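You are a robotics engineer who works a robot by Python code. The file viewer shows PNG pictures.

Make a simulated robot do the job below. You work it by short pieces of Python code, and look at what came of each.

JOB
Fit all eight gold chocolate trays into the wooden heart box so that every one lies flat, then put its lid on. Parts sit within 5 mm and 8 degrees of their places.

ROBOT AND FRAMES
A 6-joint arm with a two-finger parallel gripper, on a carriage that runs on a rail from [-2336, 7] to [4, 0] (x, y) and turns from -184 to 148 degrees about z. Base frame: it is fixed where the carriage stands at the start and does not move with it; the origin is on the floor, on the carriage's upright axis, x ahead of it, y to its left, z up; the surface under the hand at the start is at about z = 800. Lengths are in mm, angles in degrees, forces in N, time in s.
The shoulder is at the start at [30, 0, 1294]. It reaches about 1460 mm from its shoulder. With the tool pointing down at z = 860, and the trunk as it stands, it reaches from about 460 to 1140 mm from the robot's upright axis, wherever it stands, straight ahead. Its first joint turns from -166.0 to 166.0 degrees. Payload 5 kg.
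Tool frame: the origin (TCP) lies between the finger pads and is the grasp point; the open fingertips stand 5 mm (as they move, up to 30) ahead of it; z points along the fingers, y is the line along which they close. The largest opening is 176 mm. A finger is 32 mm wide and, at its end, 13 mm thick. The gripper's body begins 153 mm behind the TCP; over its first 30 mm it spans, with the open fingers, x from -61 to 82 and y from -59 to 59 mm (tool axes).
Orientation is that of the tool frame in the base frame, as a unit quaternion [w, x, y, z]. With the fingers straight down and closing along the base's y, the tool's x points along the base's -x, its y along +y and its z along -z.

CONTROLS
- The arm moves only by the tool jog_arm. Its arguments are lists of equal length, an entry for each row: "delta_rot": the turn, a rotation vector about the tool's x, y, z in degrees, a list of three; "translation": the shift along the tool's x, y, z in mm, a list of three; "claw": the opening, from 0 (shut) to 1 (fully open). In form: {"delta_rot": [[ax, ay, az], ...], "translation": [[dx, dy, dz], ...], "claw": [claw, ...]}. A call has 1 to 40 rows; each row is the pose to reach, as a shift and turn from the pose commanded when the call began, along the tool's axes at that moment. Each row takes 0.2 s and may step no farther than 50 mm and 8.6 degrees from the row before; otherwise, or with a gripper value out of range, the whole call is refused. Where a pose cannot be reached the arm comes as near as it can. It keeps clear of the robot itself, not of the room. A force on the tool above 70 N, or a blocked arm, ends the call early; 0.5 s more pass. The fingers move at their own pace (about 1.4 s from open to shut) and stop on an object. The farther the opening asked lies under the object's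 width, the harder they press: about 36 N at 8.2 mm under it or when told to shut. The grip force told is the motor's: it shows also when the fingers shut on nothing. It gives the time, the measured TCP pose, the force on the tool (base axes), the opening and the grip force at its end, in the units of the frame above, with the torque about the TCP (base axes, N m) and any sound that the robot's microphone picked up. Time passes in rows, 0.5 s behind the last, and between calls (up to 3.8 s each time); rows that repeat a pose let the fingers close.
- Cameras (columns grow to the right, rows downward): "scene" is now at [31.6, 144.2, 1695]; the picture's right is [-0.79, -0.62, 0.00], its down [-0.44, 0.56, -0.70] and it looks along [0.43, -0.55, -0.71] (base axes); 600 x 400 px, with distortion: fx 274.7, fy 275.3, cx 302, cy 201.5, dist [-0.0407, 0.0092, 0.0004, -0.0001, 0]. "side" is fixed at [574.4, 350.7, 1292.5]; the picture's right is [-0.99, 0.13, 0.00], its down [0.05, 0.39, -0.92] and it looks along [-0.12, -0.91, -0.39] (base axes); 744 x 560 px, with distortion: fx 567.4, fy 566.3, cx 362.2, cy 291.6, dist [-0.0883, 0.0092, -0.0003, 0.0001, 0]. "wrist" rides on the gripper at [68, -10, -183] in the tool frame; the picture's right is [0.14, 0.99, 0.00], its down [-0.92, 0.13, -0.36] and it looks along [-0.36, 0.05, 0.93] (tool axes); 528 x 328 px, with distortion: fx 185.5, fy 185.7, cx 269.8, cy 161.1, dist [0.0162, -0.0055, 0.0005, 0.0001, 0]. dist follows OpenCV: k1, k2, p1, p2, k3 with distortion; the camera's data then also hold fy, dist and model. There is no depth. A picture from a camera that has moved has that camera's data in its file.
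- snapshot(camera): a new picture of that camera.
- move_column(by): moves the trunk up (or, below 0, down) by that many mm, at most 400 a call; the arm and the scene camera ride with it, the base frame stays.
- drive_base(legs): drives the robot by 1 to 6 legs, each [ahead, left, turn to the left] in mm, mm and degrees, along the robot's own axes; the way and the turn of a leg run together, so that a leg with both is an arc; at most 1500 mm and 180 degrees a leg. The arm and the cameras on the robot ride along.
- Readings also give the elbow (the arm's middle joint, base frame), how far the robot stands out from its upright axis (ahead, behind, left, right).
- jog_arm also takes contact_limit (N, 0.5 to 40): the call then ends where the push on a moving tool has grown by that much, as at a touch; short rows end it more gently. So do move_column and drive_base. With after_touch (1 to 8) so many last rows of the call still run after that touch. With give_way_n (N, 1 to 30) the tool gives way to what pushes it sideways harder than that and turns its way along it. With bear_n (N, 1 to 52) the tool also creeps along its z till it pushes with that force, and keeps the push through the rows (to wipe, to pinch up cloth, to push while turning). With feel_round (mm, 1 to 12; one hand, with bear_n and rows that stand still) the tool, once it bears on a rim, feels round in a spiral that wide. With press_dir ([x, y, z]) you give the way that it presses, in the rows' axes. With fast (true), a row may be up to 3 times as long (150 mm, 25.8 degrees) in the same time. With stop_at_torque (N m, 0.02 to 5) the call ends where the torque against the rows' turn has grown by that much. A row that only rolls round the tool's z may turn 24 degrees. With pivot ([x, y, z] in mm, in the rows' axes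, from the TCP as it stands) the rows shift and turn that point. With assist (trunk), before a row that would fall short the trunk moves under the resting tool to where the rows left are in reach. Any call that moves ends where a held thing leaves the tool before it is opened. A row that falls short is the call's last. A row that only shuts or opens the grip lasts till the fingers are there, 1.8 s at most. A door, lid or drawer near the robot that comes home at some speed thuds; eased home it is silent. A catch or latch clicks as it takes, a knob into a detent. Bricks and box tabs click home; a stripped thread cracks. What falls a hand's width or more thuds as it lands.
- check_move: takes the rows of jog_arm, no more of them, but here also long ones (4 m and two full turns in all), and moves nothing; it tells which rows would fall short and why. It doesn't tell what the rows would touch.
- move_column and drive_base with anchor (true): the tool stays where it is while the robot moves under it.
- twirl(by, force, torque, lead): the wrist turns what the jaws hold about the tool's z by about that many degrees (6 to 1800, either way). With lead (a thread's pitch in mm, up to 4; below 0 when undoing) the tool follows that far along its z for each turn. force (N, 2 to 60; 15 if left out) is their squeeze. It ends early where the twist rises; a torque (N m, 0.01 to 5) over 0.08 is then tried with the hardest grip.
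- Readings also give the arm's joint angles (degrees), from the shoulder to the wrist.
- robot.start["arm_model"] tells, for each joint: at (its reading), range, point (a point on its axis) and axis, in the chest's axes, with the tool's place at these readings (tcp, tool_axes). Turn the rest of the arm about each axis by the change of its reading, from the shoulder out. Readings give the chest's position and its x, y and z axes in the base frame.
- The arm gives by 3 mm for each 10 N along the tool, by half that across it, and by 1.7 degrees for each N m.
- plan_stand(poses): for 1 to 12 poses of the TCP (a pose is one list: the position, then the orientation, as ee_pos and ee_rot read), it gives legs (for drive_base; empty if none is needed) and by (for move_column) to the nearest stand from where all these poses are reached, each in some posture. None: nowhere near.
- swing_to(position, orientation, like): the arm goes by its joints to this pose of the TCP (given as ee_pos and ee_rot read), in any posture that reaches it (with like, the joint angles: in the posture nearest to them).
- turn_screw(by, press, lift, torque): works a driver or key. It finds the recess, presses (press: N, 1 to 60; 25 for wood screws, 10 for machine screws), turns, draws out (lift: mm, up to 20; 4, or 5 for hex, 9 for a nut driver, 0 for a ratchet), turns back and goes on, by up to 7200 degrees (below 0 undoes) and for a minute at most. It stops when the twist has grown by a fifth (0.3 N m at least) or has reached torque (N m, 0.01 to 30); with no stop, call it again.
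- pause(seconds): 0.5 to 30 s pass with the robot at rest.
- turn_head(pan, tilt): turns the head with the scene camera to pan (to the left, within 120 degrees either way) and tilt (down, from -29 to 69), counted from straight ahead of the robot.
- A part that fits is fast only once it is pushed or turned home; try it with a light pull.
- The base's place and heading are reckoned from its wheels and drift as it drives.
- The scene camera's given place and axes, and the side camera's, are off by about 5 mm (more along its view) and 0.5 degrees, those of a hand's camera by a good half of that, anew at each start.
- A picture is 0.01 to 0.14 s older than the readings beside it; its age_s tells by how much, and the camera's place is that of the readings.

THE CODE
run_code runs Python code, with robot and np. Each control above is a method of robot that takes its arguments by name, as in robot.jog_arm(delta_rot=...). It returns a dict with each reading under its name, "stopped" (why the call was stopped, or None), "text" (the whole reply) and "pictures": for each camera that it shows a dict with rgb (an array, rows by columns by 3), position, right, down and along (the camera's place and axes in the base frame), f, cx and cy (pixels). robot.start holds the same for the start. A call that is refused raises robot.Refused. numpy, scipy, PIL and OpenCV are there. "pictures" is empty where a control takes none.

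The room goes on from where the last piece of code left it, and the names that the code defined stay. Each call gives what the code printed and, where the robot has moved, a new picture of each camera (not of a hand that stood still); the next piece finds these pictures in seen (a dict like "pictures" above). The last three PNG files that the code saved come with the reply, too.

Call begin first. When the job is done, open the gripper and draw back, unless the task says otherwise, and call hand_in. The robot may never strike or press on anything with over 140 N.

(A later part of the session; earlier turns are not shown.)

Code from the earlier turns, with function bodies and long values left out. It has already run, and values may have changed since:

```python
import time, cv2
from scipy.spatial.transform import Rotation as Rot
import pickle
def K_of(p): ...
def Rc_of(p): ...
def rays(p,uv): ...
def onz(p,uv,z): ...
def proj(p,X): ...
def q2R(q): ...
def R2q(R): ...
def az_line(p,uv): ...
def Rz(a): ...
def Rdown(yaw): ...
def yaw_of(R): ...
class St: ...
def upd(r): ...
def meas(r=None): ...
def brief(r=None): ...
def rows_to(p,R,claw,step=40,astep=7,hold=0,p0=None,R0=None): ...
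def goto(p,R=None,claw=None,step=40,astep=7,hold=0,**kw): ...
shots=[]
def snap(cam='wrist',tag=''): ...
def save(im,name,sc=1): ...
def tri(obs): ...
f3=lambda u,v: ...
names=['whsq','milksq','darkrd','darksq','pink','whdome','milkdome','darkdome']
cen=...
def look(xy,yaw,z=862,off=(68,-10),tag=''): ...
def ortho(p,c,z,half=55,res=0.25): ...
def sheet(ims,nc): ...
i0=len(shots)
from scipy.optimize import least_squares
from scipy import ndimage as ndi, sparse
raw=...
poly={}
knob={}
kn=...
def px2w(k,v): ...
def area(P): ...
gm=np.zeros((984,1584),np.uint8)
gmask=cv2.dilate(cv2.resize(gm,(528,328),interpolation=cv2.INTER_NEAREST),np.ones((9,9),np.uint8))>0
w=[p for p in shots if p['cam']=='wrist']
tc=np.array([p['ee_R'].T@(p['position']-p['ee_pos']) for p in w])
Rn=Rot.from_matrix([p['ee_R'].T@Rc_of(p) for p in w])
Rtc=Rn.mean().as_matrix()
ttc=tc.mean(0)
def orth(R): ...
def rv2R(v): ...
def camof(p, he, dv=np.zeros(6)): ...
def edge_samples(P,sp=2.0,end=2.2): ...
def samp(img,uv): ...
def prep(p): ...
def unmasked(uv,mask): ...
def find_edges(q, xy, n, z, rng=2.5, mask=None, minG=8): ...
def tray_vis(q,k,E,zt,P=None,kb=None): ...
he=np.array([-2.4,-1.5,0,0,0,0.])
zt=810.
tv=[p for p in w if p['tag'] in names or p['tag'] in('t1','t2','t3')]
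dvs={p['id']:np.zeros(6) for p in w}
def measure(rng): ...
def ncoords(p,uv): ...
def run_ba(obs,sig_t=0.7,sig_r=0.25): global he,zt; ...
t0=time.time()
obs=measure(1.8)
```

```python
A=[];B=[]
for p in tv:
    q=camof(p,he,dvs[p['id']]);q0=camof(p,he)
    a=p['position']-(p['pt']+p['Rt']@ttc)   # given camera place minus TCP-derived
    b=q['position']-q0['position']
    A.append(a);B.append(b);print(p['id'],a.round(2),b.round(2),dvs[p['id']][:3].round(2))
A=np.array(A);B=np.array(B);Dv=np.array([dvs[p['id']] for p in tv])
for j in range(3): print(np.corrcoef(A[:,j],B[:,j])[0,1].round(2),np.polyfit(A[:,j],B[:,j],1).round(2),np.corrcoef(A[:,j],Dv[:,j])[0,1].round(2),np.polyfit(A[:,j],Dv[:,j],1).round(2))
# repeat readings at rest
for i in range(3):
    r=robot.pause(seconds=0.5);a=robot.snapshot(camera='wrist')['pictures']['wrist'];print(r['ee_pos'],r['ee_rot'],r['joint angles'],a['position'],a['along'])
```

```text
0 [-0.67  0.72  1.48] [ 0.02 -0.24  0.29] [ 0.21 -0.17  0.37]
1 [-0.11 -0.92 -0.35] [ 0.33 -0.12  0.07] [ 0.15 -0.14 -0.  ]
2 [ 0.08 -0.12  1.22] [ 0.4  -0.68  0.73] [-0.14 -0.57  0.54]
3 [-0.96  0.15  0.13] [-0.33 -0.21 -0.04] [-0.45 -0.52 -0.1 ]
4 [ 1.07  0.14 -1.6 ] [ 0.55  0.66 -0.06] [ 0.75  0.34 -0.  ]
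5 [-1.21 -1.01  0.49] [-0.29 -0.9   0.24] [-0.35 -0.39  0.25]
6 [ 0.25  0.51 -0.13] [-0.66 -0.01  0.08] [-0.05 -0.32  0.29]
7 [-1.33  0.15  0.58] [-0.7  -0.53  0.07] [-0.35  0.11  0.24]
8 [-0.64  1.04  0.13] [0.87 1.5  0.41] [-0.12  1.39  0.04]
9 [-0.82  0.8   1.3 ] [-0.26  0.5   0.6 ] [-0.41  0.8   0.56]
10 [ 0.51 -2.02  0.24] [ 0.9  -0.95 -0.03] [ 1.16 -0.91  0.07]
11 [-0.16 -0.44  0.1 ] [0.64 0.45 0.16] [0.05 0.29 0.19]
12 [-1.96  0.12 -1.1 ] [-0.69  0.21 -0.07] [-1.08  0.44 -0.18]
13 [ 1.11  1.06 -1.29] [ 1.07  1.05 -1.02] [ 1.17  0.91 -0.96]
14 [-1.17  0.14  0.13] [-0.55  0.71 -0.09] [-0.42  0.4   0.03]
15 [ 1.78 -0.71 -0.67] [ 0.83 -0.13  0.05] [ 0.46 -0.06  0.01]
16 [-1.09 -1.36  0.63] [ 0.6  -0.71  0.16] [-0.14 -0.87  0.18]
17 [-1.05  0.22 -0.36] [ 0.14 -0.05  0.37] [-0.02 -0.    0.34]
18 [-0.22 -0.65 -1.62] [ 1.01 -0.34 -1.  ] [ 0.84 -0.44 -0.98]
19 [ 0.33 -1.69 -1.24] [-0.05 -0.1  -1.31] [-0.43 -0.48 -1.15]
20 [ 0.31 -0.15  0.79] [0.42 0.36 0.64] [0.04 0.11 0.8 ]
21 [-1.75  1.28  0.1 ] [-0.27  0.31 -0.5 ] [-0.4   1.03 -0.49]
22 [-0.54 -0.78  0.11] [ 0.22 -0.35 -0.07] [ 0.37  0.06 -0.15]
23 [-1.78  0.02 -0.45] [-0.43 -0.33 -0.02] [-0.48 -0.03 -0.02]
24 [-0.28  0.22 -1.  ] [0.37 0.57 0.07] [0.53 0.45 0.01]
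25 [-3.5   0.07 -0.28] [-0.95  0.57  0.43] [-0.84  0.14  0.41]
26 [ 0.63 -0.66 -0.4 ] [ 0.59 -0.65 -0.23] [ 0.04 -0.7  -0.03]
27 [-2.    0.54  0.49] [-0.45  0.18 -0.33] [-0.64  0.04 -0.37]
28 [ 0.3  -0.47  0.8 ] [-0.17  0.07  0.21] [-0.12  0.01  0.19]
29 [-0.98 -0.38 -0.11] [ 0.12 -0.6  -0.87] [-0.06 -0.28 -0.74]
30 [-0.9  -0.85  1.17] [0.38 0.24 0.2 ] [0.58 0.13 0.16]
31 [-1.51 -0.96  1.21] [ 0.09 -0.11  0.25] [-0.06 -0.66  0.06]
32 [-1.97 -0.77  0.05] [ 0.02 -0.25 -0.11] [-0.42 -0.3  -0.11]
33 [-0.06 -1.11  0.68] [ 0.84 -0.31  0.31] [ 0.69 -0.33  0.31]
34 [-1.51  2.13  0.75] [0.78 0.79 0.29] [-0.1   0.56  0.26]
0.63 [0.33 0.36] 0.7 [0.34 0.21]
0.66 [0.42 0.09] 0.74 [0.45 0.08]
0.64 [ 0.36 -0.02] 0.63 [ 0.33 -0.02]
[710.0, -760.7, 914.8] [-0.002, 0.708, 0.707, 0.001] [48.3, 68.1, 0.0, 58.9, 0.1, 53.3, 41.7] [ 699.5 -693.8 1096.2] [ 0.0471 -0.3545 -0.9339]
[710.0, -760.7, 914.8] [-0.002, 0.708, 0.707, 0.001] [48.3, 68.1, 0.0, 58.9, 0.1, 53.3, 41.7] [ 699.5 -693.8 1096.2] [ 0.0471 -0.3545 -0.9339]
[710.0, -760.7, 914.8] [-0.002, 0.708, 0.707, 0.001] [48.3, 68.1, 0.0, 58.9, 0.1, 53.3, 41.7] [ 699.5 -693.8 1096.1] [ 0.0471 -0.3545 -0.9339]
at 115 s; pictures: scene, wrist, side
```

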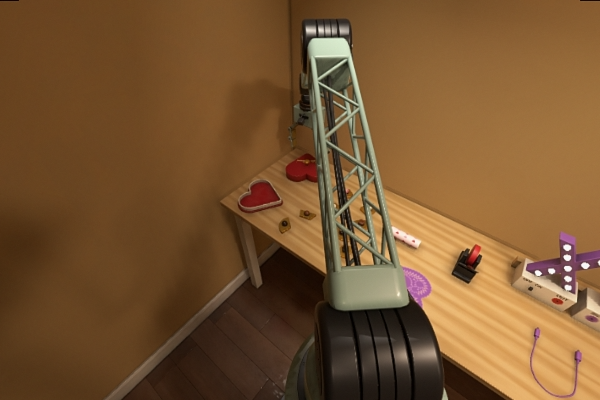

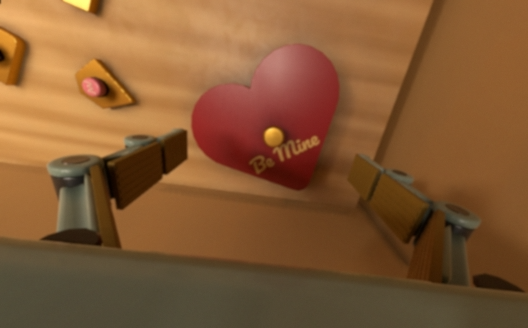

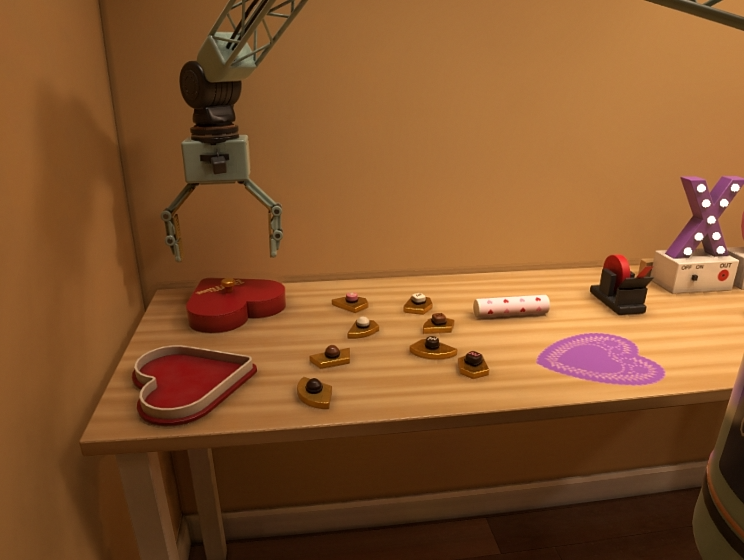

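```python
def setpose(p):
    p['Rt']=orth(Rc_of(p))@Rtc.T
    p['Rt']=Rot.from_matrix([p['Rt'],p['ee_R']]).mean([2,1]).as_matrix()
    p['pt']=0.55*p['ee_pos']+0.45*(p['position']-p['Rt']@ttc)
for p in w: setpose(p)
run_ba(obs,0.5,0.15);obs=measure(1.8);run_ba(obs,0.5,0.15)
def R2(a): a=np.radians(a);return np.array([[np.cos(a),-np.sin(a)],[np.sin(a),np.cos(a)]])
# heart: lobes at (+-a,0) radius r, tip circle at (0,-h) radius rt ; signed distance (positive outside)
def heart_sd(Q,a,r,h,rt):
    x=abs(Q[:,0]);y=Q[:,1];c1=np.array([a,0]);c0=np.array([0,-h]);d=c1-c0;L=np.linalg.norm(d);u=d/L;v=np.array([u[1],-u[0]])
    sb=(r-rt)/L;cb=np.sqrt(1-sb*sb);n=cb*v-sb*u;t=np.array([-n[1],n[0]])
    P=np.c_[x,y];s_=(P-c0)@t
    out=np.where(s_<0,np.linalg.norm(P-c0,axis=1)-rt,np.where(s_>L*cb,np.linalg.norm(P-c1,axis=1)-r,(P-c0)@n-rt))
    return out
def heart_pts(a,r,h,rt,sp=2.,off=0):
    c1=np.array([a,0]);c0=np.array([0,-h]);d=c1-c0;L=np.linalg.norm(d);u=d/L;v=np.array([u[1],-u[0]])
    sb=(r-rt)/L;cb=np.sqrt(1-sb*sb);n=cb*v-sb*u;an=np.arctan2(n[1],n[0]);r=r+off;rt=rt+off
    P=[];N=[]
    for th in np.linspace(-np.pi/2,an,max(2,int(abs(rt)*(an+np.pi/2)/sp)+1),endpoint=False): e=np.array([np.cos(th),np.sin(th)]);P.append(c0+rt*e);N.append(e)
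    for f in np.linspace(0,1,int(L/sp),endpoint=False): P.append((c0+rt*n)*(1-f)+(c1+r*n)*f);N.append(n)
    ae=np.arccos(-a/r)
    for th in np.linspace(an,ae,int(r*(ae-an)/sp)): e=np.array([np.cos(th),np.sin(th)]);P.append(c1+r*e);N.append(e)
    P=np.array(P);N=np.array(N);m=np.array([-1,1])
    return np.vstack([P,(P*m)[-2:0:-1]]),np.vstack([N,(N*m)[-2:0:-1]])
# initial box from c.png (res .25, half 130)
b=lambda u,v:np.array([745+u*.25-130+2.4,-465-(v*.25-130)-1.5])
tip=b(153,600);cleft=b(742,425);ax=(cleft-tip)/np.linalg.norm(cleft-tip);print(np.degrees(np.arctan2(ax[1],ax[0])),np.linalg.norm(cleft-tip))
l1=b(592,280);l2=b(695,635);o=(l1+l2)/2
bx=np.array([o[0],o[1],np.degrees(np.arctan2(ax[1],ax[0]))-90,825.,np.linalg.norm(l1-l2)/2,52.5,np.linalg.norm(o-tip)-9,9.])
print(bx)
def find_ridge(q,xy,n,z,rng,mask):
    X=np.c_[xy,np.broadcast_to(z,len(xy))];s_=np.arange(-rng-4,rng+4.01,.2);t=np.c_[-n[:,1],n[:,0],0*n[:,0]];n3=np.c_[n,0*n[:,0]]
    pr=0
    for o in(-1,0,1):
        Y=X[:,None]+n3[:,None]*s_[None,:,None]+t[:,None]*o;pr=pr+samp(prep(q),proj(q,Y.reshape(-1,3)).reshape(len(X),-1,2))[...,2]/3
    k=15;g=pr[:,k:-k]*2-pr[:,:-2*k]-pr[:,2*k:];sg=s_[k:-k];j=g.argmax(1);G=g.max(1)
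    wg=np.clip(g-.7*G[:,None],0,None)*(abs(sg[None]-sg[j][:,None])<2.5);off=(wg*sg).sum(1)/np.maximum(wg.sum(1),1e-9)
    uv=proj(q,X+n3*off[:,None]);ok=(j>0)&(j<len(sg)-1)&(G>20)&unmasked(uv,mask)
    return uv,G,ok
def back(q,nc,z):
    d=nc@Rc_of(q).T;C=q['position'];return C[:2]+d[:,:2]*((z-C[2])/d[:,2])[:,None]
def fit_heart(views,x,kind,rngs=(5,2.5,2)):
    x=x.copy();D=np.zeros((len(views),6))
    for rng in rngs:
        P,N=heart_pts(*x[4:]);keep=~((abs(P[:,0])<5)&(P[:,1]>0));P=P[keep];N=N[keep];W=P@R2(x[2]).T+x[:2];Nw=N@R2(x[2]).T;ob=[]
        for i,p in enumerate(views):
            prep(p);q=camof(p,he,D[i])
            if kind=='ridge': uv,G,ok=find_ridge(q,W,Nw,x[3],rng,gmask)
            else:
                uv,G,ok,_=find_edges(q,W,Nw,x[3],rng,gmask);ok&=((q['position'][:2]-W)*Nw).sum(1)<0
            ob.append(ncoords(p,uv[ok]))
        def res(y,split=False):
            xx=y[:8];DD=y[8:].reshape(-1,6);o=[]
            for i,p in enumerate(views):
                Q=(back(camof(p,he,DD[i]),ob[i],xx[3])-xx[:2])@R2(xx[2]);o.append(heart_sd(Q,*xx[4:])/.4)
            if split: return o
            return np.r_[np.concatenate(o),(DD/([.5]*3+[.15]*3)).ravel()*3]
        sol=least_squares(res,np.r_[x,D.ravel()],loss='soft_l1');x=sol.x[:8];D=sol.x[8:].reshape(-1,6)
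        print(x.round(2),[(len(o),round(o.std()*.4,2)) for o in res(sol.x,True)])
    for i,p in enumerate(views): dvs[p['id']]=D[i]
    print(D.round(2));return x
bv=[p for p in w if p['tag']=='box'];bx=fit_heart(bv,bx,'ridge')
l=lambda u,v:np.array([700+u*.5-140+2.4,-760-(v*.5-140)-1.5])
l1=l(182,265);l2=l(338,157);o=(l1+l2)/2;ax=o-l(422,432)
ld=np.array([o[0],o[1],np.degrees(np.arctan2(ax[1],ax[0]))-90,835,47,58,np.linalg.norm(ax)-14,14.])
lv=[p for p in w if p['tag']=='lid'];ld=fit_heart(lv,ld,'edge',(4,3,2))
```

```text
he [-1.18 -0.12  0.69  0.25 -0.31 -0.32] +- [0.22 0.18 2.68 0.04 0.05 0.05] zt 809.77+-2.68 bias 0.41 rms 0.49 dv std [0.34 0.34 0.25 0.07 0.06 0.06]
he [-1.18 -0.12  0.69  0.25 -0.31 -0.32] +- [0.22 0.18 2.68 0.04 0.05 0.05] zt 809.77+-2.68 bias 0.41 rms 0.49 dv std [0.34 0.34 0.25 0.07 0.06 0.06]
16.547408540832727 153.61192987525416
[ 778.275      -450.875       -73.45259146  825.           46.20504572
   52.5         118.69507136    9.        ]
[ 777.   -449.95  -72.79  824.79   46.68   52.16  118.59    9.01] [(299, np.float64(8.5)), (299, np.float64(8.52)), (299, np.float64(8.46)), (256, np.float64(9.17)), (252, np.float64(9.26)), (276, np.float64(8.84)), (283, np.float64(8.75)), (299, np.float64(6.01))]
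[ 7.31980e+02 -4.65240e+02 -7.26100e+01  1.05795e+03  2.00000e-02
  1.80000e-01  1.85000e+00 -1.59000e+00] [(299, np.float64(0.01)), (299, np.float64(0.03)), (299, np.float64(0.03)), (255, np.float64(0.03)), (252, np.float64(0.0)), (277, np.float64(0.0)), (283, np.float64(0.03)), (299, np.float64(0.03))]
Traceback (most recent call last):
  File "code12", line 63, in <module>
    bv=[p for p in w if p['tag']=='box'];bx=fit_heart(bv,bx,'ridge')
                                            ~~~~~~~~~^^^^^^^^^^^^^^^
  File "code12", line 52, in fit_heart
    ob.append(ncoords(p,uv[ok]))
              ~~~~~~~^^^^^^^^^^
  File "code10", line 3, in ncoords
    n=cv2.undistortPointsIter(np.asarray(uv,float).reshape(-1,1,2),K_of(p),np.asarray(p['dist'],float),None,None,(3,50,1e-9)).reshape(-1,2)
      ~~~~~~~~~~~~~~~~~~~~~~~^^^^^^^^^^^^^^^^^^^^^^^^^^^^^^^^^^^^^^^^^^^^^^^^^^^^^^^^^^^^^^^^^^^^^^^^^^^^^^^^^^^^^^^^^^^^^^^^
cv2.error: OpenCV(4.12.0) /io/opencv/modules/calib3d/src/undistort.dispatch.cpp:347: error: (-215:Assertion failed) CV_IS_MAT(_src) && CV_IS_MAT(_dst) && (_src->rows == 1 || _src->cols == 1) && (_dst->rows == 1 || _dst->cols == 1) && _src->cols + _src->rows - 1 == _dst->rows + _dst->cols - 1 && (CV_MAT_TYPE(_src->type) == CV_32FC2 || CV_MAT_TYPE(_src->type) == CV_64FC2) && (CV_MAT_TYPE(_dst->type) == CV_32FC2 || CV_MAT_TYPE(_dst->type) == CV_64FC2) in function 'cvUndistortPointsInternal'
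at 115 s; pictures: none, as the robot has not moved
```

```python
def heart_sd(Q,a,r,h,rt):
    x=abs(Q[:,0]);y=Q[:,1];c1=np.array([a,0]);c0=np.array([0,-h]);d=c1-c0;L=np.linalg.norm(d);u=d/L;v=np.array([u[1],-u[0]])
    sb=(r-rt)/L;cb=np.sqrt(1-sb*sb);n=cb*v-sb*u;t=np.array([-n[1],n[0]])
    P=np.c_[x,y];s_=(P-c0)@t
    return np.where((s_>L*cb)|(y>0),np.linalg.norm(P-c1,axis=1)-r,np.where(s_<0,np.linalg.norm(P-c0,axis=1)-rt,(P-c0)@n-rt))
np.set_printoptions(suppress=True,linewidth=160,legacy='1.25')
bx=np.array([778.275,-450.875,-73.45,825.,46.2,52.5,118.7,9.])
bv=[p for p in w if p['tag']=='box'];bx=fit_heart(bv,bx,'ridge')
l=lambda u,v:np.array([700+u*.5-140+2.4,-760-(v*.5-140)-1.5])
l1=l(182,265);l2=l(338,157);o=(l1+l2)/2;ax=o-l(422,432)
ld=np.array([o[0],o[1],np.degrees(np.arctan2(ax[1],ax[0]))-90,835,47,58,np.linalg.norm(ax)-14,14.])
lv=[p for p in w if p['tag']=='lid'];ld=fit_heart(lv,ld,'edge',(4,3,2))
def o2px(P,c,half,res): return np.c_[(P[:,0]-c[0]+half)/res-.5,(c[1]+half-P[:,1])/res-.5]
def drawp(im,P,col=(0,255,255),closed=True,th=1): cv2.polylines(im,[np.round(P*16).astype(np.int32)],closed,col,th,cv2.LINE_AA,4)
def hw(x,off=0): return heart_pts(*x[4:],off=off)[0]@R2(x[2]).T+x[:2]
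cam=lambda p:camof(p,he,dvs.get(p['id'],np.zeros(6)))
im=np.mean([ortho(cam(p),cen['box'],bx[3],half=120,res=.2) for p in [bv[0],bv[2],bv[6],bv[7]]],0).astype(np.uint8)
drawp(im,o2px(hw(bx),cen['box'],120,.2));save(im,'a.png')
ims=[]
for k in names:
    ps=[p for p in tv if p['tag']==k][:3]
    im=np.mean([ortho(cam(p),knob[k],zt,half=50,res=.2) for p in ps],0).astype(np.uint8);drawp(im,o2px(poly[k],knob[k],50,.2),(0,0,255));ims.append(im)
save(sheet(ims,4),'b.png')
```

```text
[ 776.87 -449.79  -72.74  825.43   46.84   51.84  114.44   11.79] [(299, 0.13), (299, 0.13), (299, 0.14), (255, 0.16), (252, 0.14), (276, 0.14), (283, 0.14), (299, 0.15)]
[ 776.86 -449.79  -72.74  825.44   46.85   51.83  114.44   11.78] [(299, 0.13), (299, 0.13), (299, 0.14), (254, 0.16), (252, 0.15), (277, 0.14), (283, 0.14), (299, 0.15)]
[ 776.86 -449.79  -72.74  825.44   46.85   51.83  114.44   11.79] [(299, 0.13), (299, 0.13), (299, 0.14), (254, 0.16), (252, 0.15), (277, 0.14), (283, 0.14), (299, 0.15)]
[[-0.14  0.31  0.21  0.02  0.03 -0.02]
 [ 0.15 -0.3  -0.6  -0.01  0.02  0.03]
 [-0.22 -0.62  0.07 -0.01  0.05 -0.03]
 [ 0.11 -0.14  0.09 -0.   -0.   -0.03]
 [-0.06  0.12 -0.12  0.01  0.02  0.  ]
 [ 0.27 -0.13 -0.21  0.    0.02  0.02]
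 [-0.54  0.14  0.46  0.03  0.01  0.04]
 [ 0.14  0.53 -0.05 -0.01 -0.02 -0.02]]
[ 692.42 -726.78   35.83  838.71   46.53   58.    113.97   17.89] [(308, 0.81), (296, 1.01), (296, 0.74)]
[ 692.92 -726.77   35.83  835.52   47.1    58.73  115.29   18.21] [(302, 0.47), (290, 0.54), (290, 0.41)]
[ 693.01 -726.79   35.85  834.99   47.2    58.86  115.53   18.26] [(308, 0.39), (295, 0.38), (297, 0.36)]
[[-0.01  0.04  0.57  0.07 -0.02 -0.08]
 [ 0.39  0.18 -0.96  0.03  0.02 -0.  ]
 [-0.28 -0.59  0.    0.   -0.13  0.1 ]]
at 115 s; pictures: a.png, b.png
```

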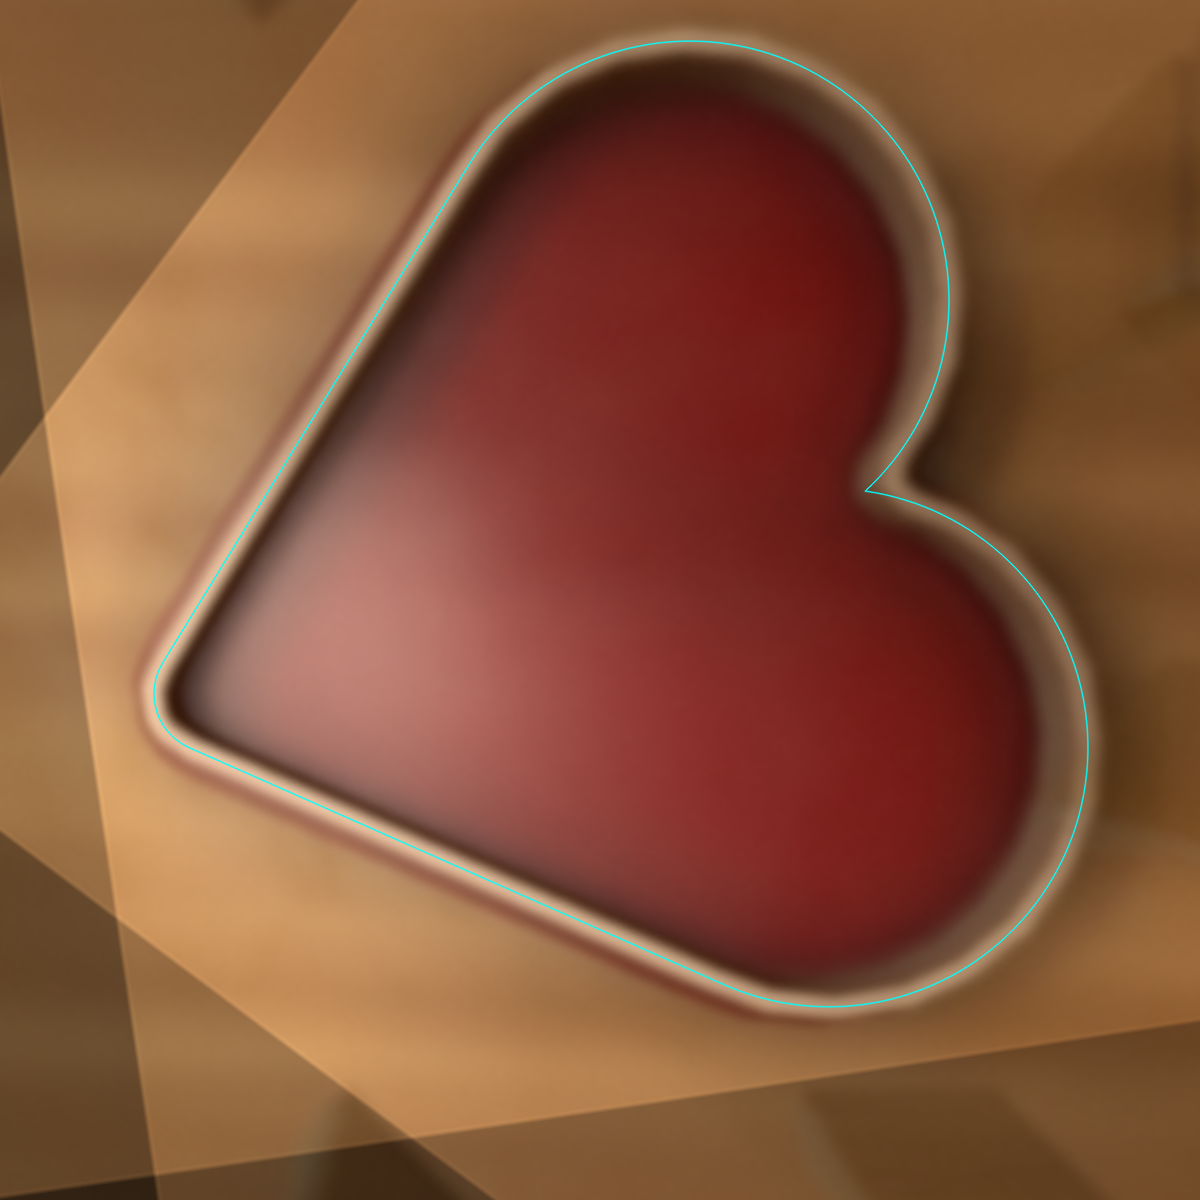

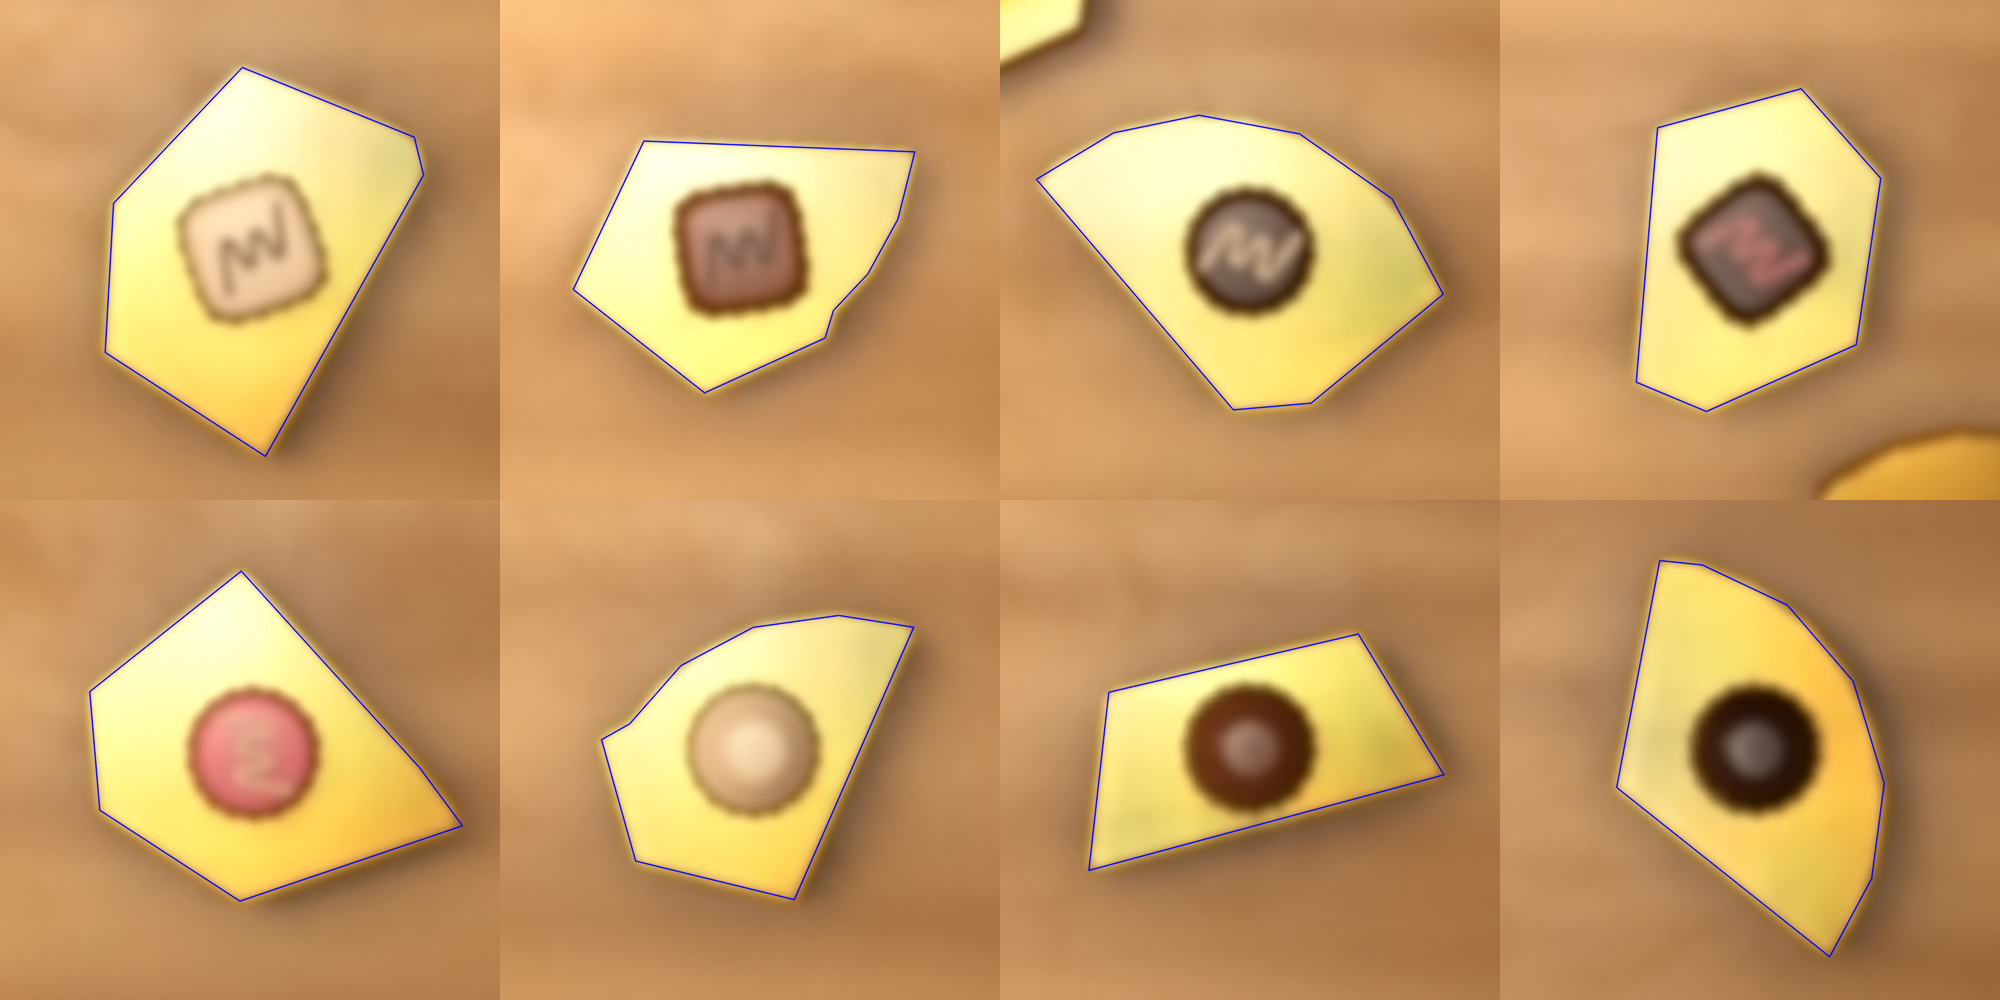

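```python
loc={k:poly[k]-knob[k] for k in names}   # shapes about the chocolate, at the present heading (angle 0)
for k in names:
    P=loc[k];print(k,[(i,tuple(P[i].round(0)),round(np.linalg.norm(P[(i+1)%len(P)]-P[i]),1)) for i in range(len(P))])
Hin=heart_pts(*bx[4:],off=-2.5)[0];print('inner area',area(Hin),'pieces',sum(area(loc[k]) for k in names))
def poly_sd(Q,P):
    A=P;B=np.roll(P,-1,0);d=B-A;t=np.clip((((Q[:,None]-A)*d).sum(2))/(d*d).sum(1),0,1)
    dist=np.linalg.norm(Q[:,None]-(A+t[...,None]*d),axis=2).min(1)
    c=((A[:,1]>Q[:,1,None])!=(B[:,1]>Q[:,1,None]))&(Q[:,0,None]<d[:,0]*(Q[:,1,None]-A[:,1])/np.where(d[:,1]==0,1e-9,d[:,1])+A[:,0])
    return np.where(c.sum(1)%2,-dist,dist)
```

```text
whsq [(0, (-27.0, 9.0), 29.9), (1, (-29.0, -20.0), 38.2), (2, (3.0, -41.0), 64.6), (3, (35.0, 15.0), 7.8), (4, (33.0, 23.0), 37.1), (5, (-2.0, 36.0), 37.4)]
milksq [(0, (-35.0, -8.0), 33.4), (1, (-9.0, -29.0), 26.5), (2, (15.0, -18.0), 5.8), (3, (17.0, -12.0), 10.0), (4, (24.0, -5.0), 12.4), (5, (30.0, 6.0), 13.9), (6, (33.0, 20.0), 54.2), (7, (-21.0, 22.0), 32.9)]
darkrd [(0, (-3.0, -32.0), 15.6), (1, (12.0, -31.0), 34.3), (2, (39.0, -9.0), 21.7), (3, (28.0, 10.0), 22.6), (4, (10.0, 23.0), 20.5), (5, (-10.0, 27.0), 17.5), (6, (-27.0, 23.0), 18.0), (7, (-43.0, 14.0), 60.7)]
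darksq [(0, (-23.0, -26.0), 15.2), (1, (-9.0, -32.0), 32.8), (2, (21.0, -19.0), 33.6), (3, (26.0, 14.0), 24.0), (4, (10.0, 32.0), 29.8), (5, (-18.0, 24.0), 51.1)]
pink [(0, (-32.0, 12.0), 23.8), (1, (-30.0, -12.0), 33.4), (2, (-2.0, -30.0), 47.0), (3, (42.0, -15.0), 14.4), (4, (34.0, -4.0), 53.1), (5, (-2.0, 36.0), 38.7)]
whdome [(0, (-23.0, -22.0), 32.7), (1, (9.0, -30.0), 59.5), (2, (33.0, 25.0), 15.2), (3, (18.0, 27.0), 17.3), (4, (1.0, 25.0), 16.3), (5, (-14.0, 17.0), 15.6), (6, (-24.0, 5.0), 6.4), (7, (-30.0, 2.0), 25.2)]
milkdome [(0, (-32.0, -24.0), 73.5), (1, (39.0, -5.0), 33.0), (2, (22.0, 23.0), 51.2), (3, (-28.0, 12.0), 35.9)]
darkdome [(0, (-27.0, -7.0), 54.4), (1, (16.0, -41.0), 17.8), (2, (24.0, -26.0), 19.2), (3, (27.0, -7.0), 21.3), (4, (21.0, 14.0), 20.1), (5, (7.0, 29.0), 18.8), (6, (-10.0, 37.0), 8.6), (7, (-18.0, 38.0), 46.2)]
inner area 21632.02789434677 pieces 20345.533909614474
at 115 s; pictures: none, as the robot has not moved
```

```python
pairs=[('whsq',5,'milkdome',3),('whsq',1,'pink',5),('whsq',0,'darksq',4),('milkdome',1,'darkrd',1),('milkdome',2,'darksq',5),('darkrd',0,'darksq',0),('darkrd',7,'whdome',1),('whdome',0,'darksq',1),('whdome',7,'milksq',1),('milksq',0,'darksq',2),('milksq',7,'pink',1),('milksq',6,'darkdome',0),('darkdome',7,'pink',2),('pink',0,'darksq',3)]
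bnd={'whsq':[2,3,4],'milkdome':[0],'darkrd':[2,3,4,5,6],'whdome':[2,3,4,5],'milksq':[3,4,5],'darkdome':[1,2,3,4,5,6],'pink':[3,4]}
def T(k,x): return loc[k]@R2(x[2]).T+x[:2]
def ed(P,i): return P[i],P[(i+1)%len(P)]
# chain initialisation
X={}
a,b_=ed(loc['whsq'],3);d=b_-a;th=-np.degrees(np.arctan2(d[1],d[0]));X['whsq']=np.r_[np.array([0,-121])-R2(th)@((a+b_)/2),th]
for _ in range(4):
    for k1,i,k2,j in pairs+[(c,d_,a_,b2) for a_,b2,c,d_ in pairs]:
        if k1 in X and k2 not in X:
            a,b_=ed(T(k1,X[k1]),i);c,d=ed(loc[k2],j);th=np.degrees(np.arctan2(*(a-b_)[::-1])-np.arctan2(*(d-c)[::-1]))
            X[k2]=np.r_[(a+b_)/2-R2(th)@((c+d)/2),th]
def lres(y,show=False):
    Xs={k:y[3*i:3*i+3] for i,k in enumerate(names)};g,gb=y[-2:];W={k:T(k,Xs[k]) for k in names};r=[]
    for k1,i,k2,j in pairs:
        a,b_=ed(W[k1],i);c,d=ed(W[k2],j);t=(b_-a)/np.linalg.norm(b_-a);n=np.array([t[1],-t[0]])
        gp=[(c-a)@n,(d-a)@n];r+=[gp[0]-g,gp[1]-g]
        if show: print(k1,k2,np.round(gp,2))
    for k,es in bnd.items():
        Q=np.array([ed(W[k],i)[0]*(1-f)+ed(W[k],i)[1]*f for i in es for f in(.2,.8)]);sd=-heart_sd(Q,*bx[4:]);r+=list((sd-gb)*np.sqrt(4/len(sd)))
        if show: print(k,sd.round(2))
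    return np.array(r)
sol=least_squares(lres,np.r_[np.ravel([X[k] for k in names]),2,4]);print('gap, to rim centre',sol.x[-2:],sol.fun.std());lres(sol.x,True)
tgt={k:sol.x[3*i:3*i+3].copy() for i,k in enumerate(names)}
def compose(a,b): return np.r_[R2(a[2])@b[:2]+a[:2],a[2]+b[2]]
def inv2(a): return np.r_[-(R2(-a[2])@a[:2]),-a[2]]
wrap=lambda a:(a+180)%360-180
im=ortho(cam(bv[0]),cen['box'],bx[3],half=120,res=.2)
for k in names:
    x=compose(bx[:3],tgt[k]);print(k,tgt[k].round(1),'world',x[:2].round(1),round(wrap(x[2]),1))
    drawp(im,o2px(T(k,x),cen['box'],120,.2),(255,255,0));c=o2px(x[None,:2],cen['box'],120,.2)[0].astype(int)
    cv2.circle(im,tuple(c),62,(255,255,255),1);cv2.putText(im,k,(c[0]-55,c[1]),0,.8,(255,255,255),2)
drawp(im,o2px(hw(bx,-2.25),cen['box'],120,.2));save(im,'a.png')
```

```text
gap, to rim centre [1.79472193 3.17059662] 0.09113444121557195
whsq milkdome [1.74 1.92]
whsq pink [1.85 1.71]
whsq darksq [1.82 1.72]
milkdome darkrd [1.82 1.83]
milkdome darksq [1.76 1.97]
darkrd darksq [1.87 1.54]
darkrd whdome [1.77 1.84]
whdome darksq [1.9  1.79]
whdome milksq [1.61 1.9 ]
milksq darksq [1.8  1.85]
milksq pink [1.83 1.64]
milksq darkdome [1.78 1.9 ]
darkdome pink [1.67 1.9 ]
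pink darksq [1.8  1.73]
whsq [3.21 3.3  3.17 2.91 3.29 3.18]
milkdome [3.19 3.24]
darkrd [3.04 2.97 3.09 3.3  3.24 3.28 3.11 3.14 3.11 2.88]
whdome [2.99 3.23 3.38 3.27 3.15 3.07 3.1  3.38]
milksq [3.33 3.17 3.2  3.16 3.16 2.99]
darkdome [3.09 3.17 3.24 3.13 3.24 3.27 3.19 3.15 3.11 3.29 3.02 3.4 ]
pink [3.05 3.32 3.08 3.07]
whsq [  -6.8  -84.8 -109.4] world [ 693.9 -468.4] 177.9
milksq [-21.   12.5  81.8] world [ 782.6 -426.1] 9.0
darkrd [ 70.8   1.4 -64.4] world [ 799.3 -517. ] -137.1
darksq [ 12.3 -29.9 142. ] world [ 751.9 -470.4] 69.3
pink [-49.2 -36.9 179. ] world [ 727.1 -413.8] 106.2
whdome [30.5 22.  -0.1] world [ 806.9 -472.4] -72.9
milkdome [ 42.8 -55.9  33.8] world [ 736.2 -507.2] -38.9
darkdome [-66.5  14.8 118.1] world [ 771.3 -381.9] 45.4
at 115 s; pictures: a.png
```

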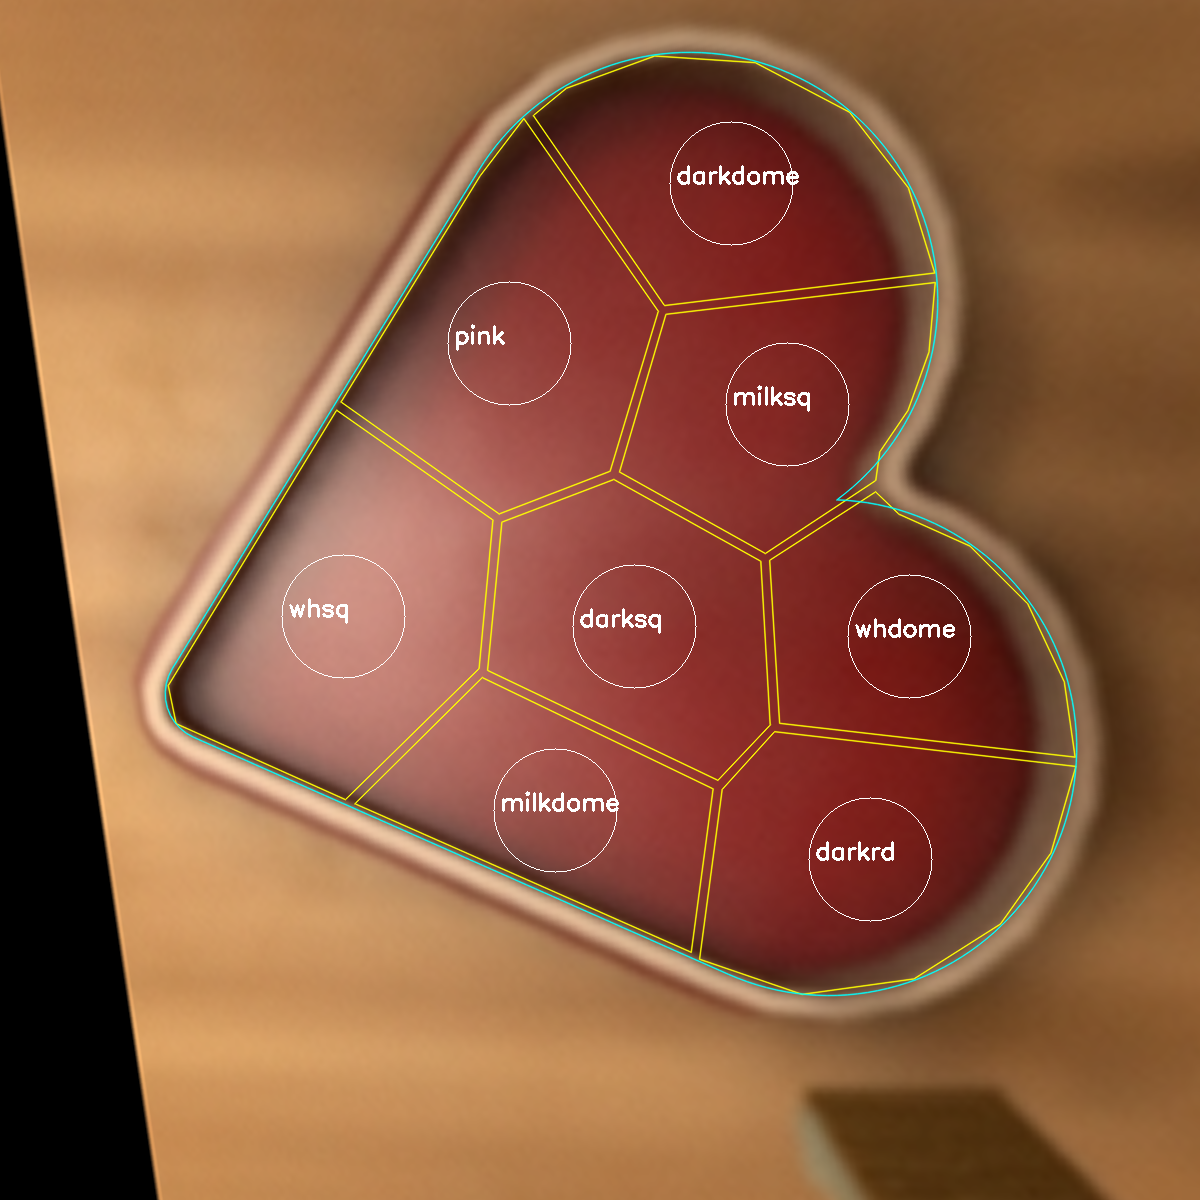

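```python
ksh={}
def rsq_sd(Q,h,rc):
    d=abs(Q)-(h-rc);return np.linalg.norm(np.maximum(d,0),axis=1)+np.minimum(d.max(1),0)-rc
def rsq_pts(h,rc,n=48):
    th=np.linspace(0,2*np.pi,n,endpoint=False);e=np.c_[np.cos(th),np.sin(th)];r=np.full(n,h*1.)
    for _ in range(20): r-=rsq_sd(e*r[:,None],h,rc)*.8
    P=e*r[:,None];N=np.c_[rsq_sd(P+[.01,0],h,rc),rsq_sd(P+[0,.01],h,rc)]-rsq_sd(P,h,rc)[:,None];return P,N/np.linalg.norm(N,axis=1,keepdims=True)
ang0={'whsq':19,'milksq':7,'darksq':38}
for k in names:
    ps=[p for p in tv if p['tag']==k][:3];x=np.r_[knob[k],ang0.get(k,0),13,6 if k in ang0 else 13]
    for it in range(2):
        P,N=rsq_pts(x[3],x[4]);Q=[]
        for p in ps:
            q=cam(p);uv,G,ok,_=find_edges(q,P@R2(x[2]).T+x[:2],N@R2(x[2]).T,815,1.8);Q.append(back(q,ncoords(p,uv[ok]),815))
        Q=np.vstack(Q)
        if k in ang0: sol=least_squares(lambda y:rsq_sd((Q-y[:2])@R2(y[2]),y[3],y[4]),x,loss='soft_l1',f_scale=.3);x=sol.x
        else: sol=least_squares(lambda y:np.linalg.norm(Q-y[:2],axis=1)-y[2],x[[0,1,3]],loss='soft_l1',f_scale=.3);x=np.r_[sol.x[:2],0,sol.x[2],sol.x[2]]
    print(k,(x[:2]-knob[k]).round(2),x[2:].round(2),sol.fun.std().round(2))
    d=x[:2]-knob[k];knob[k]=x[:2].copy();loc[k]=loc[k]-d;tgt[k][:2]+=R2(tgt[k][2])@d;ksh[k]=x[2:].copy()
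pose={k:np.r_[knob[k],0.] for k in names}
rim=hw(bx,-2.2)
def fing(x,yaw,ox,half=15.5,th=13):
    # finger footprints (world) round a chocolate at x; ox = TCP offset along tool x
    ex=R2(yaw)@[-1,0];ey=R2(yaw)@[0,1];out=[]
    for sg in(1,-1):
        for u in np.linspace(-16,16,9):
            for v in(half,half+th/2,half+th): out.append(x[:2]+ex*(u+ox)+ey*v*sg)
    return np.array(out)
def clear(k,yaw,ox,others):
    x=compose(bx[:3],tgt[k]);F=fing(x,yaw,ox)
    cw=(-heart_sd((F-bx[:2])@R2(bx[2]),*bx[4:])).min()-2.2
    cleft=R2(bx[2])@[0,22]+bx[:2]
    cs={}
    for o in others:
        y=compose(bx[:3],tgt[o]);cs[o]=rsq_sd((F-y[:2])@R2(y[2]+ksh[o][0]),*ksh[o][1:]).min()
    return cw,cs
for k in names:
    x=compose(bx[:3],tgt[k]);print(k,'turn',round(wrap(x[2]),1))
    ys=[wrap(2*(x[2]+ksh[k][0]+a))/2 for a in(0,90)] if k in ang0 else np.arange(-90,90,15)
    for yaw in ys:
        row=[]
        for ox in(-6,-3,0,3,6):
            cw,cs=clear(k,yaw,ox,[o for o in names if o!=k]);o=min(cs,key=cs.get);row.append('%5.1f/%5.1f %-8s'%(cw,cs[o],o))
        print('   yaw %6.1f'%yaw,' | '.join(row))
```

```text
2/  6.2 pink    
darkrd turn -137.1
   yaw  -90.0  -7.9/ 21.3 whdome   |  -5.6/ 18.3 whdome   |  -3.4/ 15.4 whdome   |  -1.3/ 12.6 whdome   |   0.7/  9.7 whdome  
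   yaw  -75.0  -5.4/ 17.0 whdome   |  -2.9/ 14.1 whdome   |  -0.5/ 11.1 whdome   |   1.8/  8.1 whdome   |   4.0/  5.1 whdome  
   yaw  -60.0  -6.0/ 10.6 whdome   |  -3.6/  7.6 whdome   |  -1.3/  4.6 whdome   |   1.0/  1.6 whdome   |   3.2/ -1.4 whdome  
   yaw  -45.0  -8.3/  4.0 whdome   |  -6.1/  1.4 whdome   |  -3.9/ -1.0 whdome   |  -1.9/ -3.1 whdome   |   0.1/ -4.6 whdome  
   yaw  -30.0  -9.6/  0.9 whdome   |  -7.6/  0.2 whdome   |  -5.7/  0.1 whdome   |  -3.9/  0.0 whdome   |  -2.2/  0.1 whdome  
   yaw  -15.0 -10.0/  2.6 whdome   |  -8.3/  2.5 whdome   |  -6.6/  2.5 whdome   |  -5.1/  2.5 whdome   |  -3.7/  2.6 whdome  
   yaw    0.0  -9.4/  2.0 whdome   |  -7.9/  1.9 whdome   |  -6.5/  1.9 whdome   |  -5.3/  2.0 whdome   |  -4.2/  2.0 whdome  
   yaw   15.0  -7.8/ -1.6 whdome   |  -6.6/ -1.6 whdome   |  -5.5/ -1.3 whdome   |  -5.0/ -0.2 whdome   |  -6.0/  1.4 whdome  
   yaw   30.0  -5.3/ -4.7 whdome   |  -4.9/ -2.2 whdome   |  -5.8/  0.5 whdome   |  -7.0/  3.3 whdome   |  -8.3/  6.2 whdome  
   yaw   45.0  -4.2/  1.6 whdome   |  -5.3/  4.5 whdome   |  -6.6/  7.5 whdome   |  -8.1/ 10.4 whdome   |  -9.6/ 13.4 whdome  
   yaw   60.0  -3.4/  6.5 whdome   |  -4.9/  9.5 whdome   |  -6.5/ 12.5 whdome   |  -8.2/ 15.5 whdome   | -10.0/ 18.1 milkdome
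   yaw   75.0  -1.8/ 11.9 whdome   |  -3.5/ 14.6 whdome   |  -5.4/ 17.4 whdome   |  -7.4/ 20.1 whdome   |  -9.4/ 22.0 milkdome
darksq turn 69.3
   yaw  -73.0  21.2/ -3.6 milkdome |  23.5/ -0.7 milkdome |  25.8/  2.2 milkdome |  28.0/  3.5 milksq   |  30.3/  1.3 milksq  
   yaw   17.0  28.5/  3.4 milkdome |  26.5/  0.4 milkdome |  24.5/ -2.6 milkdome |  22.6/ -5.4 milkdome |  20.6/ -8.2 milkdome
pink turn 106.2
   yaw  -90.0  -5.8/ 10.5 milksq   |  -7.4/ 10.5 milksq   |  -9.0/  9.6 darkdome | -10.6/  7.6 darkdome | -12.1/  5.9 darkdome
   yaw  -75.0  -3.2/  6.4 milksq   |  -5.4/  6.6 milksq   |  -7.5/  7.4 milksq   |  -9.7/  8.7 milksq   | -11.9/  9.8 darkdome
   yaw  -60.0   1.3/  4.4 milksq   |  -1.3/  6.9 milksq   |  -4.0/  9.6 milksq   |  -6.6/ 12.4 milksq   |  -9.2/ 13.1 darkdome
   yaw  -45.0   7.3/ 10.5 milksq   |   4.4/ 12.7 darkdome |   1.5/ 12.6 darkdome |  -1.4/ 12.6 darkdome |  -4.3/ 12.6 darkdome
   yaw  -30.0  12.8/  8.5 darkdome |   9.8/  8.8 darkdome |   6.8/  9.4 darkdome |   3.8/ 10.5 darkdome |   0.8/ 11.9 darkdome
   yaw  -15.0   6.0/  5.9 darkdome |   3.1/  8.0 darkdome |   0.2/ 10.3 darkdome |  -2.7/ 12.8 darkdome |  -5.5/ 15.4 darkdome
   yaw    0.0   0.2/  9.8 darkdome |  -2.3/ 12.8 darkdome |  -4.9/ 15.8 darkdome |  -7.4/ 15.3 whsq     | -10.0/ 14.0 whsq    
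   yaw   15.0  -3.9/ 12.9 milksq   |  -6.0/ 15.9 milksq   |  -8.0/ 18.9 milksq   | -10.1/ 17.4 whsq     | -12.1/ 14.8 whsq    
   yaw   30.0  -6.2/  6.3 milksq   |  -7.6/  9.2 milksq   |  -9.0/ 12.1 milksq   | -10.4/ 15.1 milksq   | -11.9/ 18.0 milksq  
   yaw   45.0  -6.4/  4.4 milksq   |  -7.1/  5.7 milksq   |  -7.8/  7.5 milksq   |  -8.5/  9.7 milksq   |  -9.2/ 12.0 milksq  
   yaw   60.0  -5.4/  9.1 milksq   |  -5.3/  9.1 milksq   |  -5.3/  9.2 milksq   |  -5.2/  9.2 milksq   |  -5.1/  9.8 milksq  
   yaw   75.0  -9.9/  8.4 darkdome |  -9.1/ 11.3 darkdome |  -8.2/ 11.5 milksq   |  -7.4/ 11.5 milksq   |  -6.5/ 11.4 milksq  
whdome turn -72.9
   yaw  -90.0  -5.2/ 10.3 darkrd   |  -7.0/ 12.5 darksq   |  -8.9/ 12.5 darksq   | -10.8/ 12.5 darksq   | -12.9/ 10.7 milksq  
   yaw  -75.0  -6.9/  5.7 darkrd   |  -8.4/  8.7 darkrd   |  -9.9/ 10.9 darksq   | -11.6/ 11.0 darksq   | -13.4/ 11.0 darksq  
   yaw  -60.0  -7.6/ -0.8 darkrd   |  -8.7/  2.2 darkrd   | -10.0/  5.2 darkrd   | -11.4/  7.0 darksq   | -12.9/  6.3 darksq  
   yaw  -45.0  -8.6/ -4.0 darkrd   |  -8.1/ -2.5 darkrd   |  -9.1/ -0.4 darkrd   | -10.2/  2.0 darkrd   |  -9.8/  4.6 darkrd  
   yaw  -30.0 -11.2/  0.6 darkrd   | -10.1/  0.6 darkrd   |  -9.0/  0.6 darkrd   |  -8.1/  0.7 darkrd   |  -7.3/  1.5 darkrd  
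   yaw  -15.0 -12.9/  3.1 darkrd   | -11.4/  3.1 darkrd   | -10.0/  3.1 darkrd   |  -8.7/  3.1 darkrd   |  -7.6/  3.1 darkrd  
   yaw    0.0 -13.4/  2.6 darkrd   | -11.7/  2.5 darkrd   | -10.0/  2.5 darkrd   |  -8.4/  2.5 darkrd   |  -6.9/  2.6 darkrd  
   yaw   15.0 -12.9/  2.0 darkrd   | -10.9/  0.4 darkrd   |  -8.9/ -0.7 darkrd   |  -7.1/ -1.0 darkrd   |  -5.3/ -1.0 darkrd  
   yaw   30.0  -8.9/  6.8 darkrd   |  -7.6/  3.9 darkrd   |  -6.5/  1.1 darkrd   |  -4.8/ -1.6 darkrd   |  -2.8/ -4.1 darkrd  
   yaw   45.0  -5.5/  8.6 milksq   |  -2.9/  8.6 milksq   |  -1.1/  8.0 darkrd   |  -1.2/  5.1 darkrd   |   0.7/  2.1 darkrd  
   yaw   60.0  -8.7/  4.2 milksq   |  -6.2/  5.9 milksq   |  -3.8/  7.9 milksq   |  -1.4/  6.9 darksq   |   0.9/  6.0 darksq  
   yaw   75.0 -11.3/  5.9 milksq   |  -9.0/  8.4 milksq   |  -6.8/ 10.7 darksq   |  -4.6/ 10.8 darksq   |  -2.6/ 10.7 darksq  
milkdome turn -38.9
   yaw  -90.0 -15.4/ 13.3 darksq   | -12.6/ 10.3 darksq   |  -9.9/  7.4 darksq   |  -7.1/  4.5 darksq   |  -4.4/  1.6 darksq  
   yaw  -75.0 -18.7/  8.9 darksq   | -16.4/  5.9 darksq   | -14.1/  2.9 darksq   | -11.7/ -0.1 darksq   |  -9.4/ -3.1 darksq  
   yaw  -60.0 -19.7/  2.0 darksq   | -17.9/ -0.9 darksq   | -16.2/ -3.9 darksq   | -14.4/ -6.8 darksq   | -12.6/ -9.6 darksq  
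   yaw  -45.0 -18.2/ -4.1 darksq   | -17.1/ -5.7 darksq   | -16.1/ -5.6 darksq   | -15.0/ -4.9 darksq   | -13.9/ -5.3 darksq  
   yaw  -30.0 -14.4/ -3.2 darksq   | -14.1/ -3.4 darksq   | -13.7/ -3.4 darksq   | -13.4/ -3.2 darksq   | -13.1/ -3.2 darksq  
   yaw  -15.0 -13.4/ -2.9 darksq   | -13.9/ -3.3 darksq   | -14.3/ -3.4 darksq   | -14.8/ -3.2 darksq   | -15.3/ -2.9 darksq  
   yaw    0.0 -13.8/ -5.0 darksq   | -15.0/ -5.1 darksq   | -16.2/ -5.5 darksq   | -17.5/ -5.3 darksq   | -18.7/ -4.4 darksq  
   yaw   15.0 -12.2/ -9.6 darksq   | -14.0/ -6.7 darksq   | -15.9/ -3.7 darksq   | -17.8/ -0.7 darksq   | -19.7/  2.3 darksq  
   yaw   30.0  -8.6/ -3.2 darksq   | -11.0/ -0.3 darksq   | -13.4/  2.6 darksq   | -15.8/  5.6 darksq   | -18.3/  8.6 darksq  
   yaw   45.0  -3.3/  1.2 darksq   |  -6.1/  4.1 darksq   |  -8.9/  7.0 darksq   | -11.7/ 10.0 darksq   | -14.5/ 12.9 darksq  
   yaw   60.0   3.3/  7.7 darksq   |   0.3/ 10.0 darksq   |  -2.6/ 12.0 whsq     |  -5.6/ 12.0 whsq     |  -8.6/ 12.1 whsq    
   yaw   75.0   2.0/  7.4 whsq     |  -1.0/  8.1 whsq     |  -3.9/  9.3 whsq     |  -6.9/ 10.9 whsq     |  -9.9/ 12.9 whsq    
darkdome turn 45.4
   yaw  -90.0  -0.8/  5.4 pink     |  -2.9/  7.1 pink     |  -5.0/  9.1 pink     |  -7.3/ 11.3 pink     |  -9.6/ 13.7 pink    
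   yaw  -75.0  -3.5/  9.3 pink     |  -5.3/  9.3 pink     |  -7.2/  9.5 pink     |  -9.1/ 10.1 pink     | -11.2/ 11.1 pink    
   yaw  -60.0  -5.2/  7.9 milksq   |  -6.7/ 10.9 milksq   |  -8.3/ 12.6 pink     | -10.0/ 12.5 pink     | -11.8/ 12.5 pink    
   yaw  -45.0  -6.0/  1.5 milksq   |  -7.2/  4.5 milksq   |  -8.5/  7.5 milksq   |  -9.9/ 10.5 milksq   | -11.5/ 12.1 pink    
   yaw  -30.0  -6.9/ -2.6 milksq   |  -6.7/ -0.4 milksq   |  -7.7/  1.8 milksq   |  -8.8/  4.2 milksq   | -10.1/  6.7 milksq  
   yaw  -15.0  -9.5/ -2.1 milksq   |  -8.3/ -1.4 milksq   |  -7.3/  0.2 milksq   |  -6.7/  1.9 milksq   |  -7.7/  3.5 milksq  
   yaw    0.0 -11.2/  2.5 milksq   |  -9.7/  2.5 milksq   |  -8.4/  2.4 milksq   |  -7.1/  2.4 milksq   |  -6.0/  2.7 milksq  
   yaw   15.0 -11.8/  4.3 milksq   | -10.1/  4.4 milksq   |  -8.4/  4.4 milksq   |  -6.9/  4.4 milksq   |  -5.5/  4.3 milksq  
   yaw   30.0 -11.5/  2.9 milksq   |  -9.5/  2.2 milksq   |  -7.6/  1.6 milksq   |  -5.7/  1.1 milksq   |  -4.0/  1.2 milksq  
   yaw   45.0 -10.1/  3.7 milksq   |  -7.9/  1.7 milksq   |  -5.7/  0.2 milksq   |  -3.6/ -1.2 milksq   |  -1.6/ -2.6 milksq  
   yaw   60.0  -7.7/  9.6 milksq   |  -5.3/  6.6 milksq   |  -2.9/  3.7 milksq   |  -0.6/  0.7 milksq   |   1.6/ -2.2 milksq  
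   yaw   75.0  -6.9/ 16.4 milksq   |  -4.5/ 13.4 milksq   |  -2.0/ 10.4 milksq   |   0.4/  7.4 milksq   |   2.6/  4.4 milksq
at 115 s; pictures: none, as the robot has not moved
```

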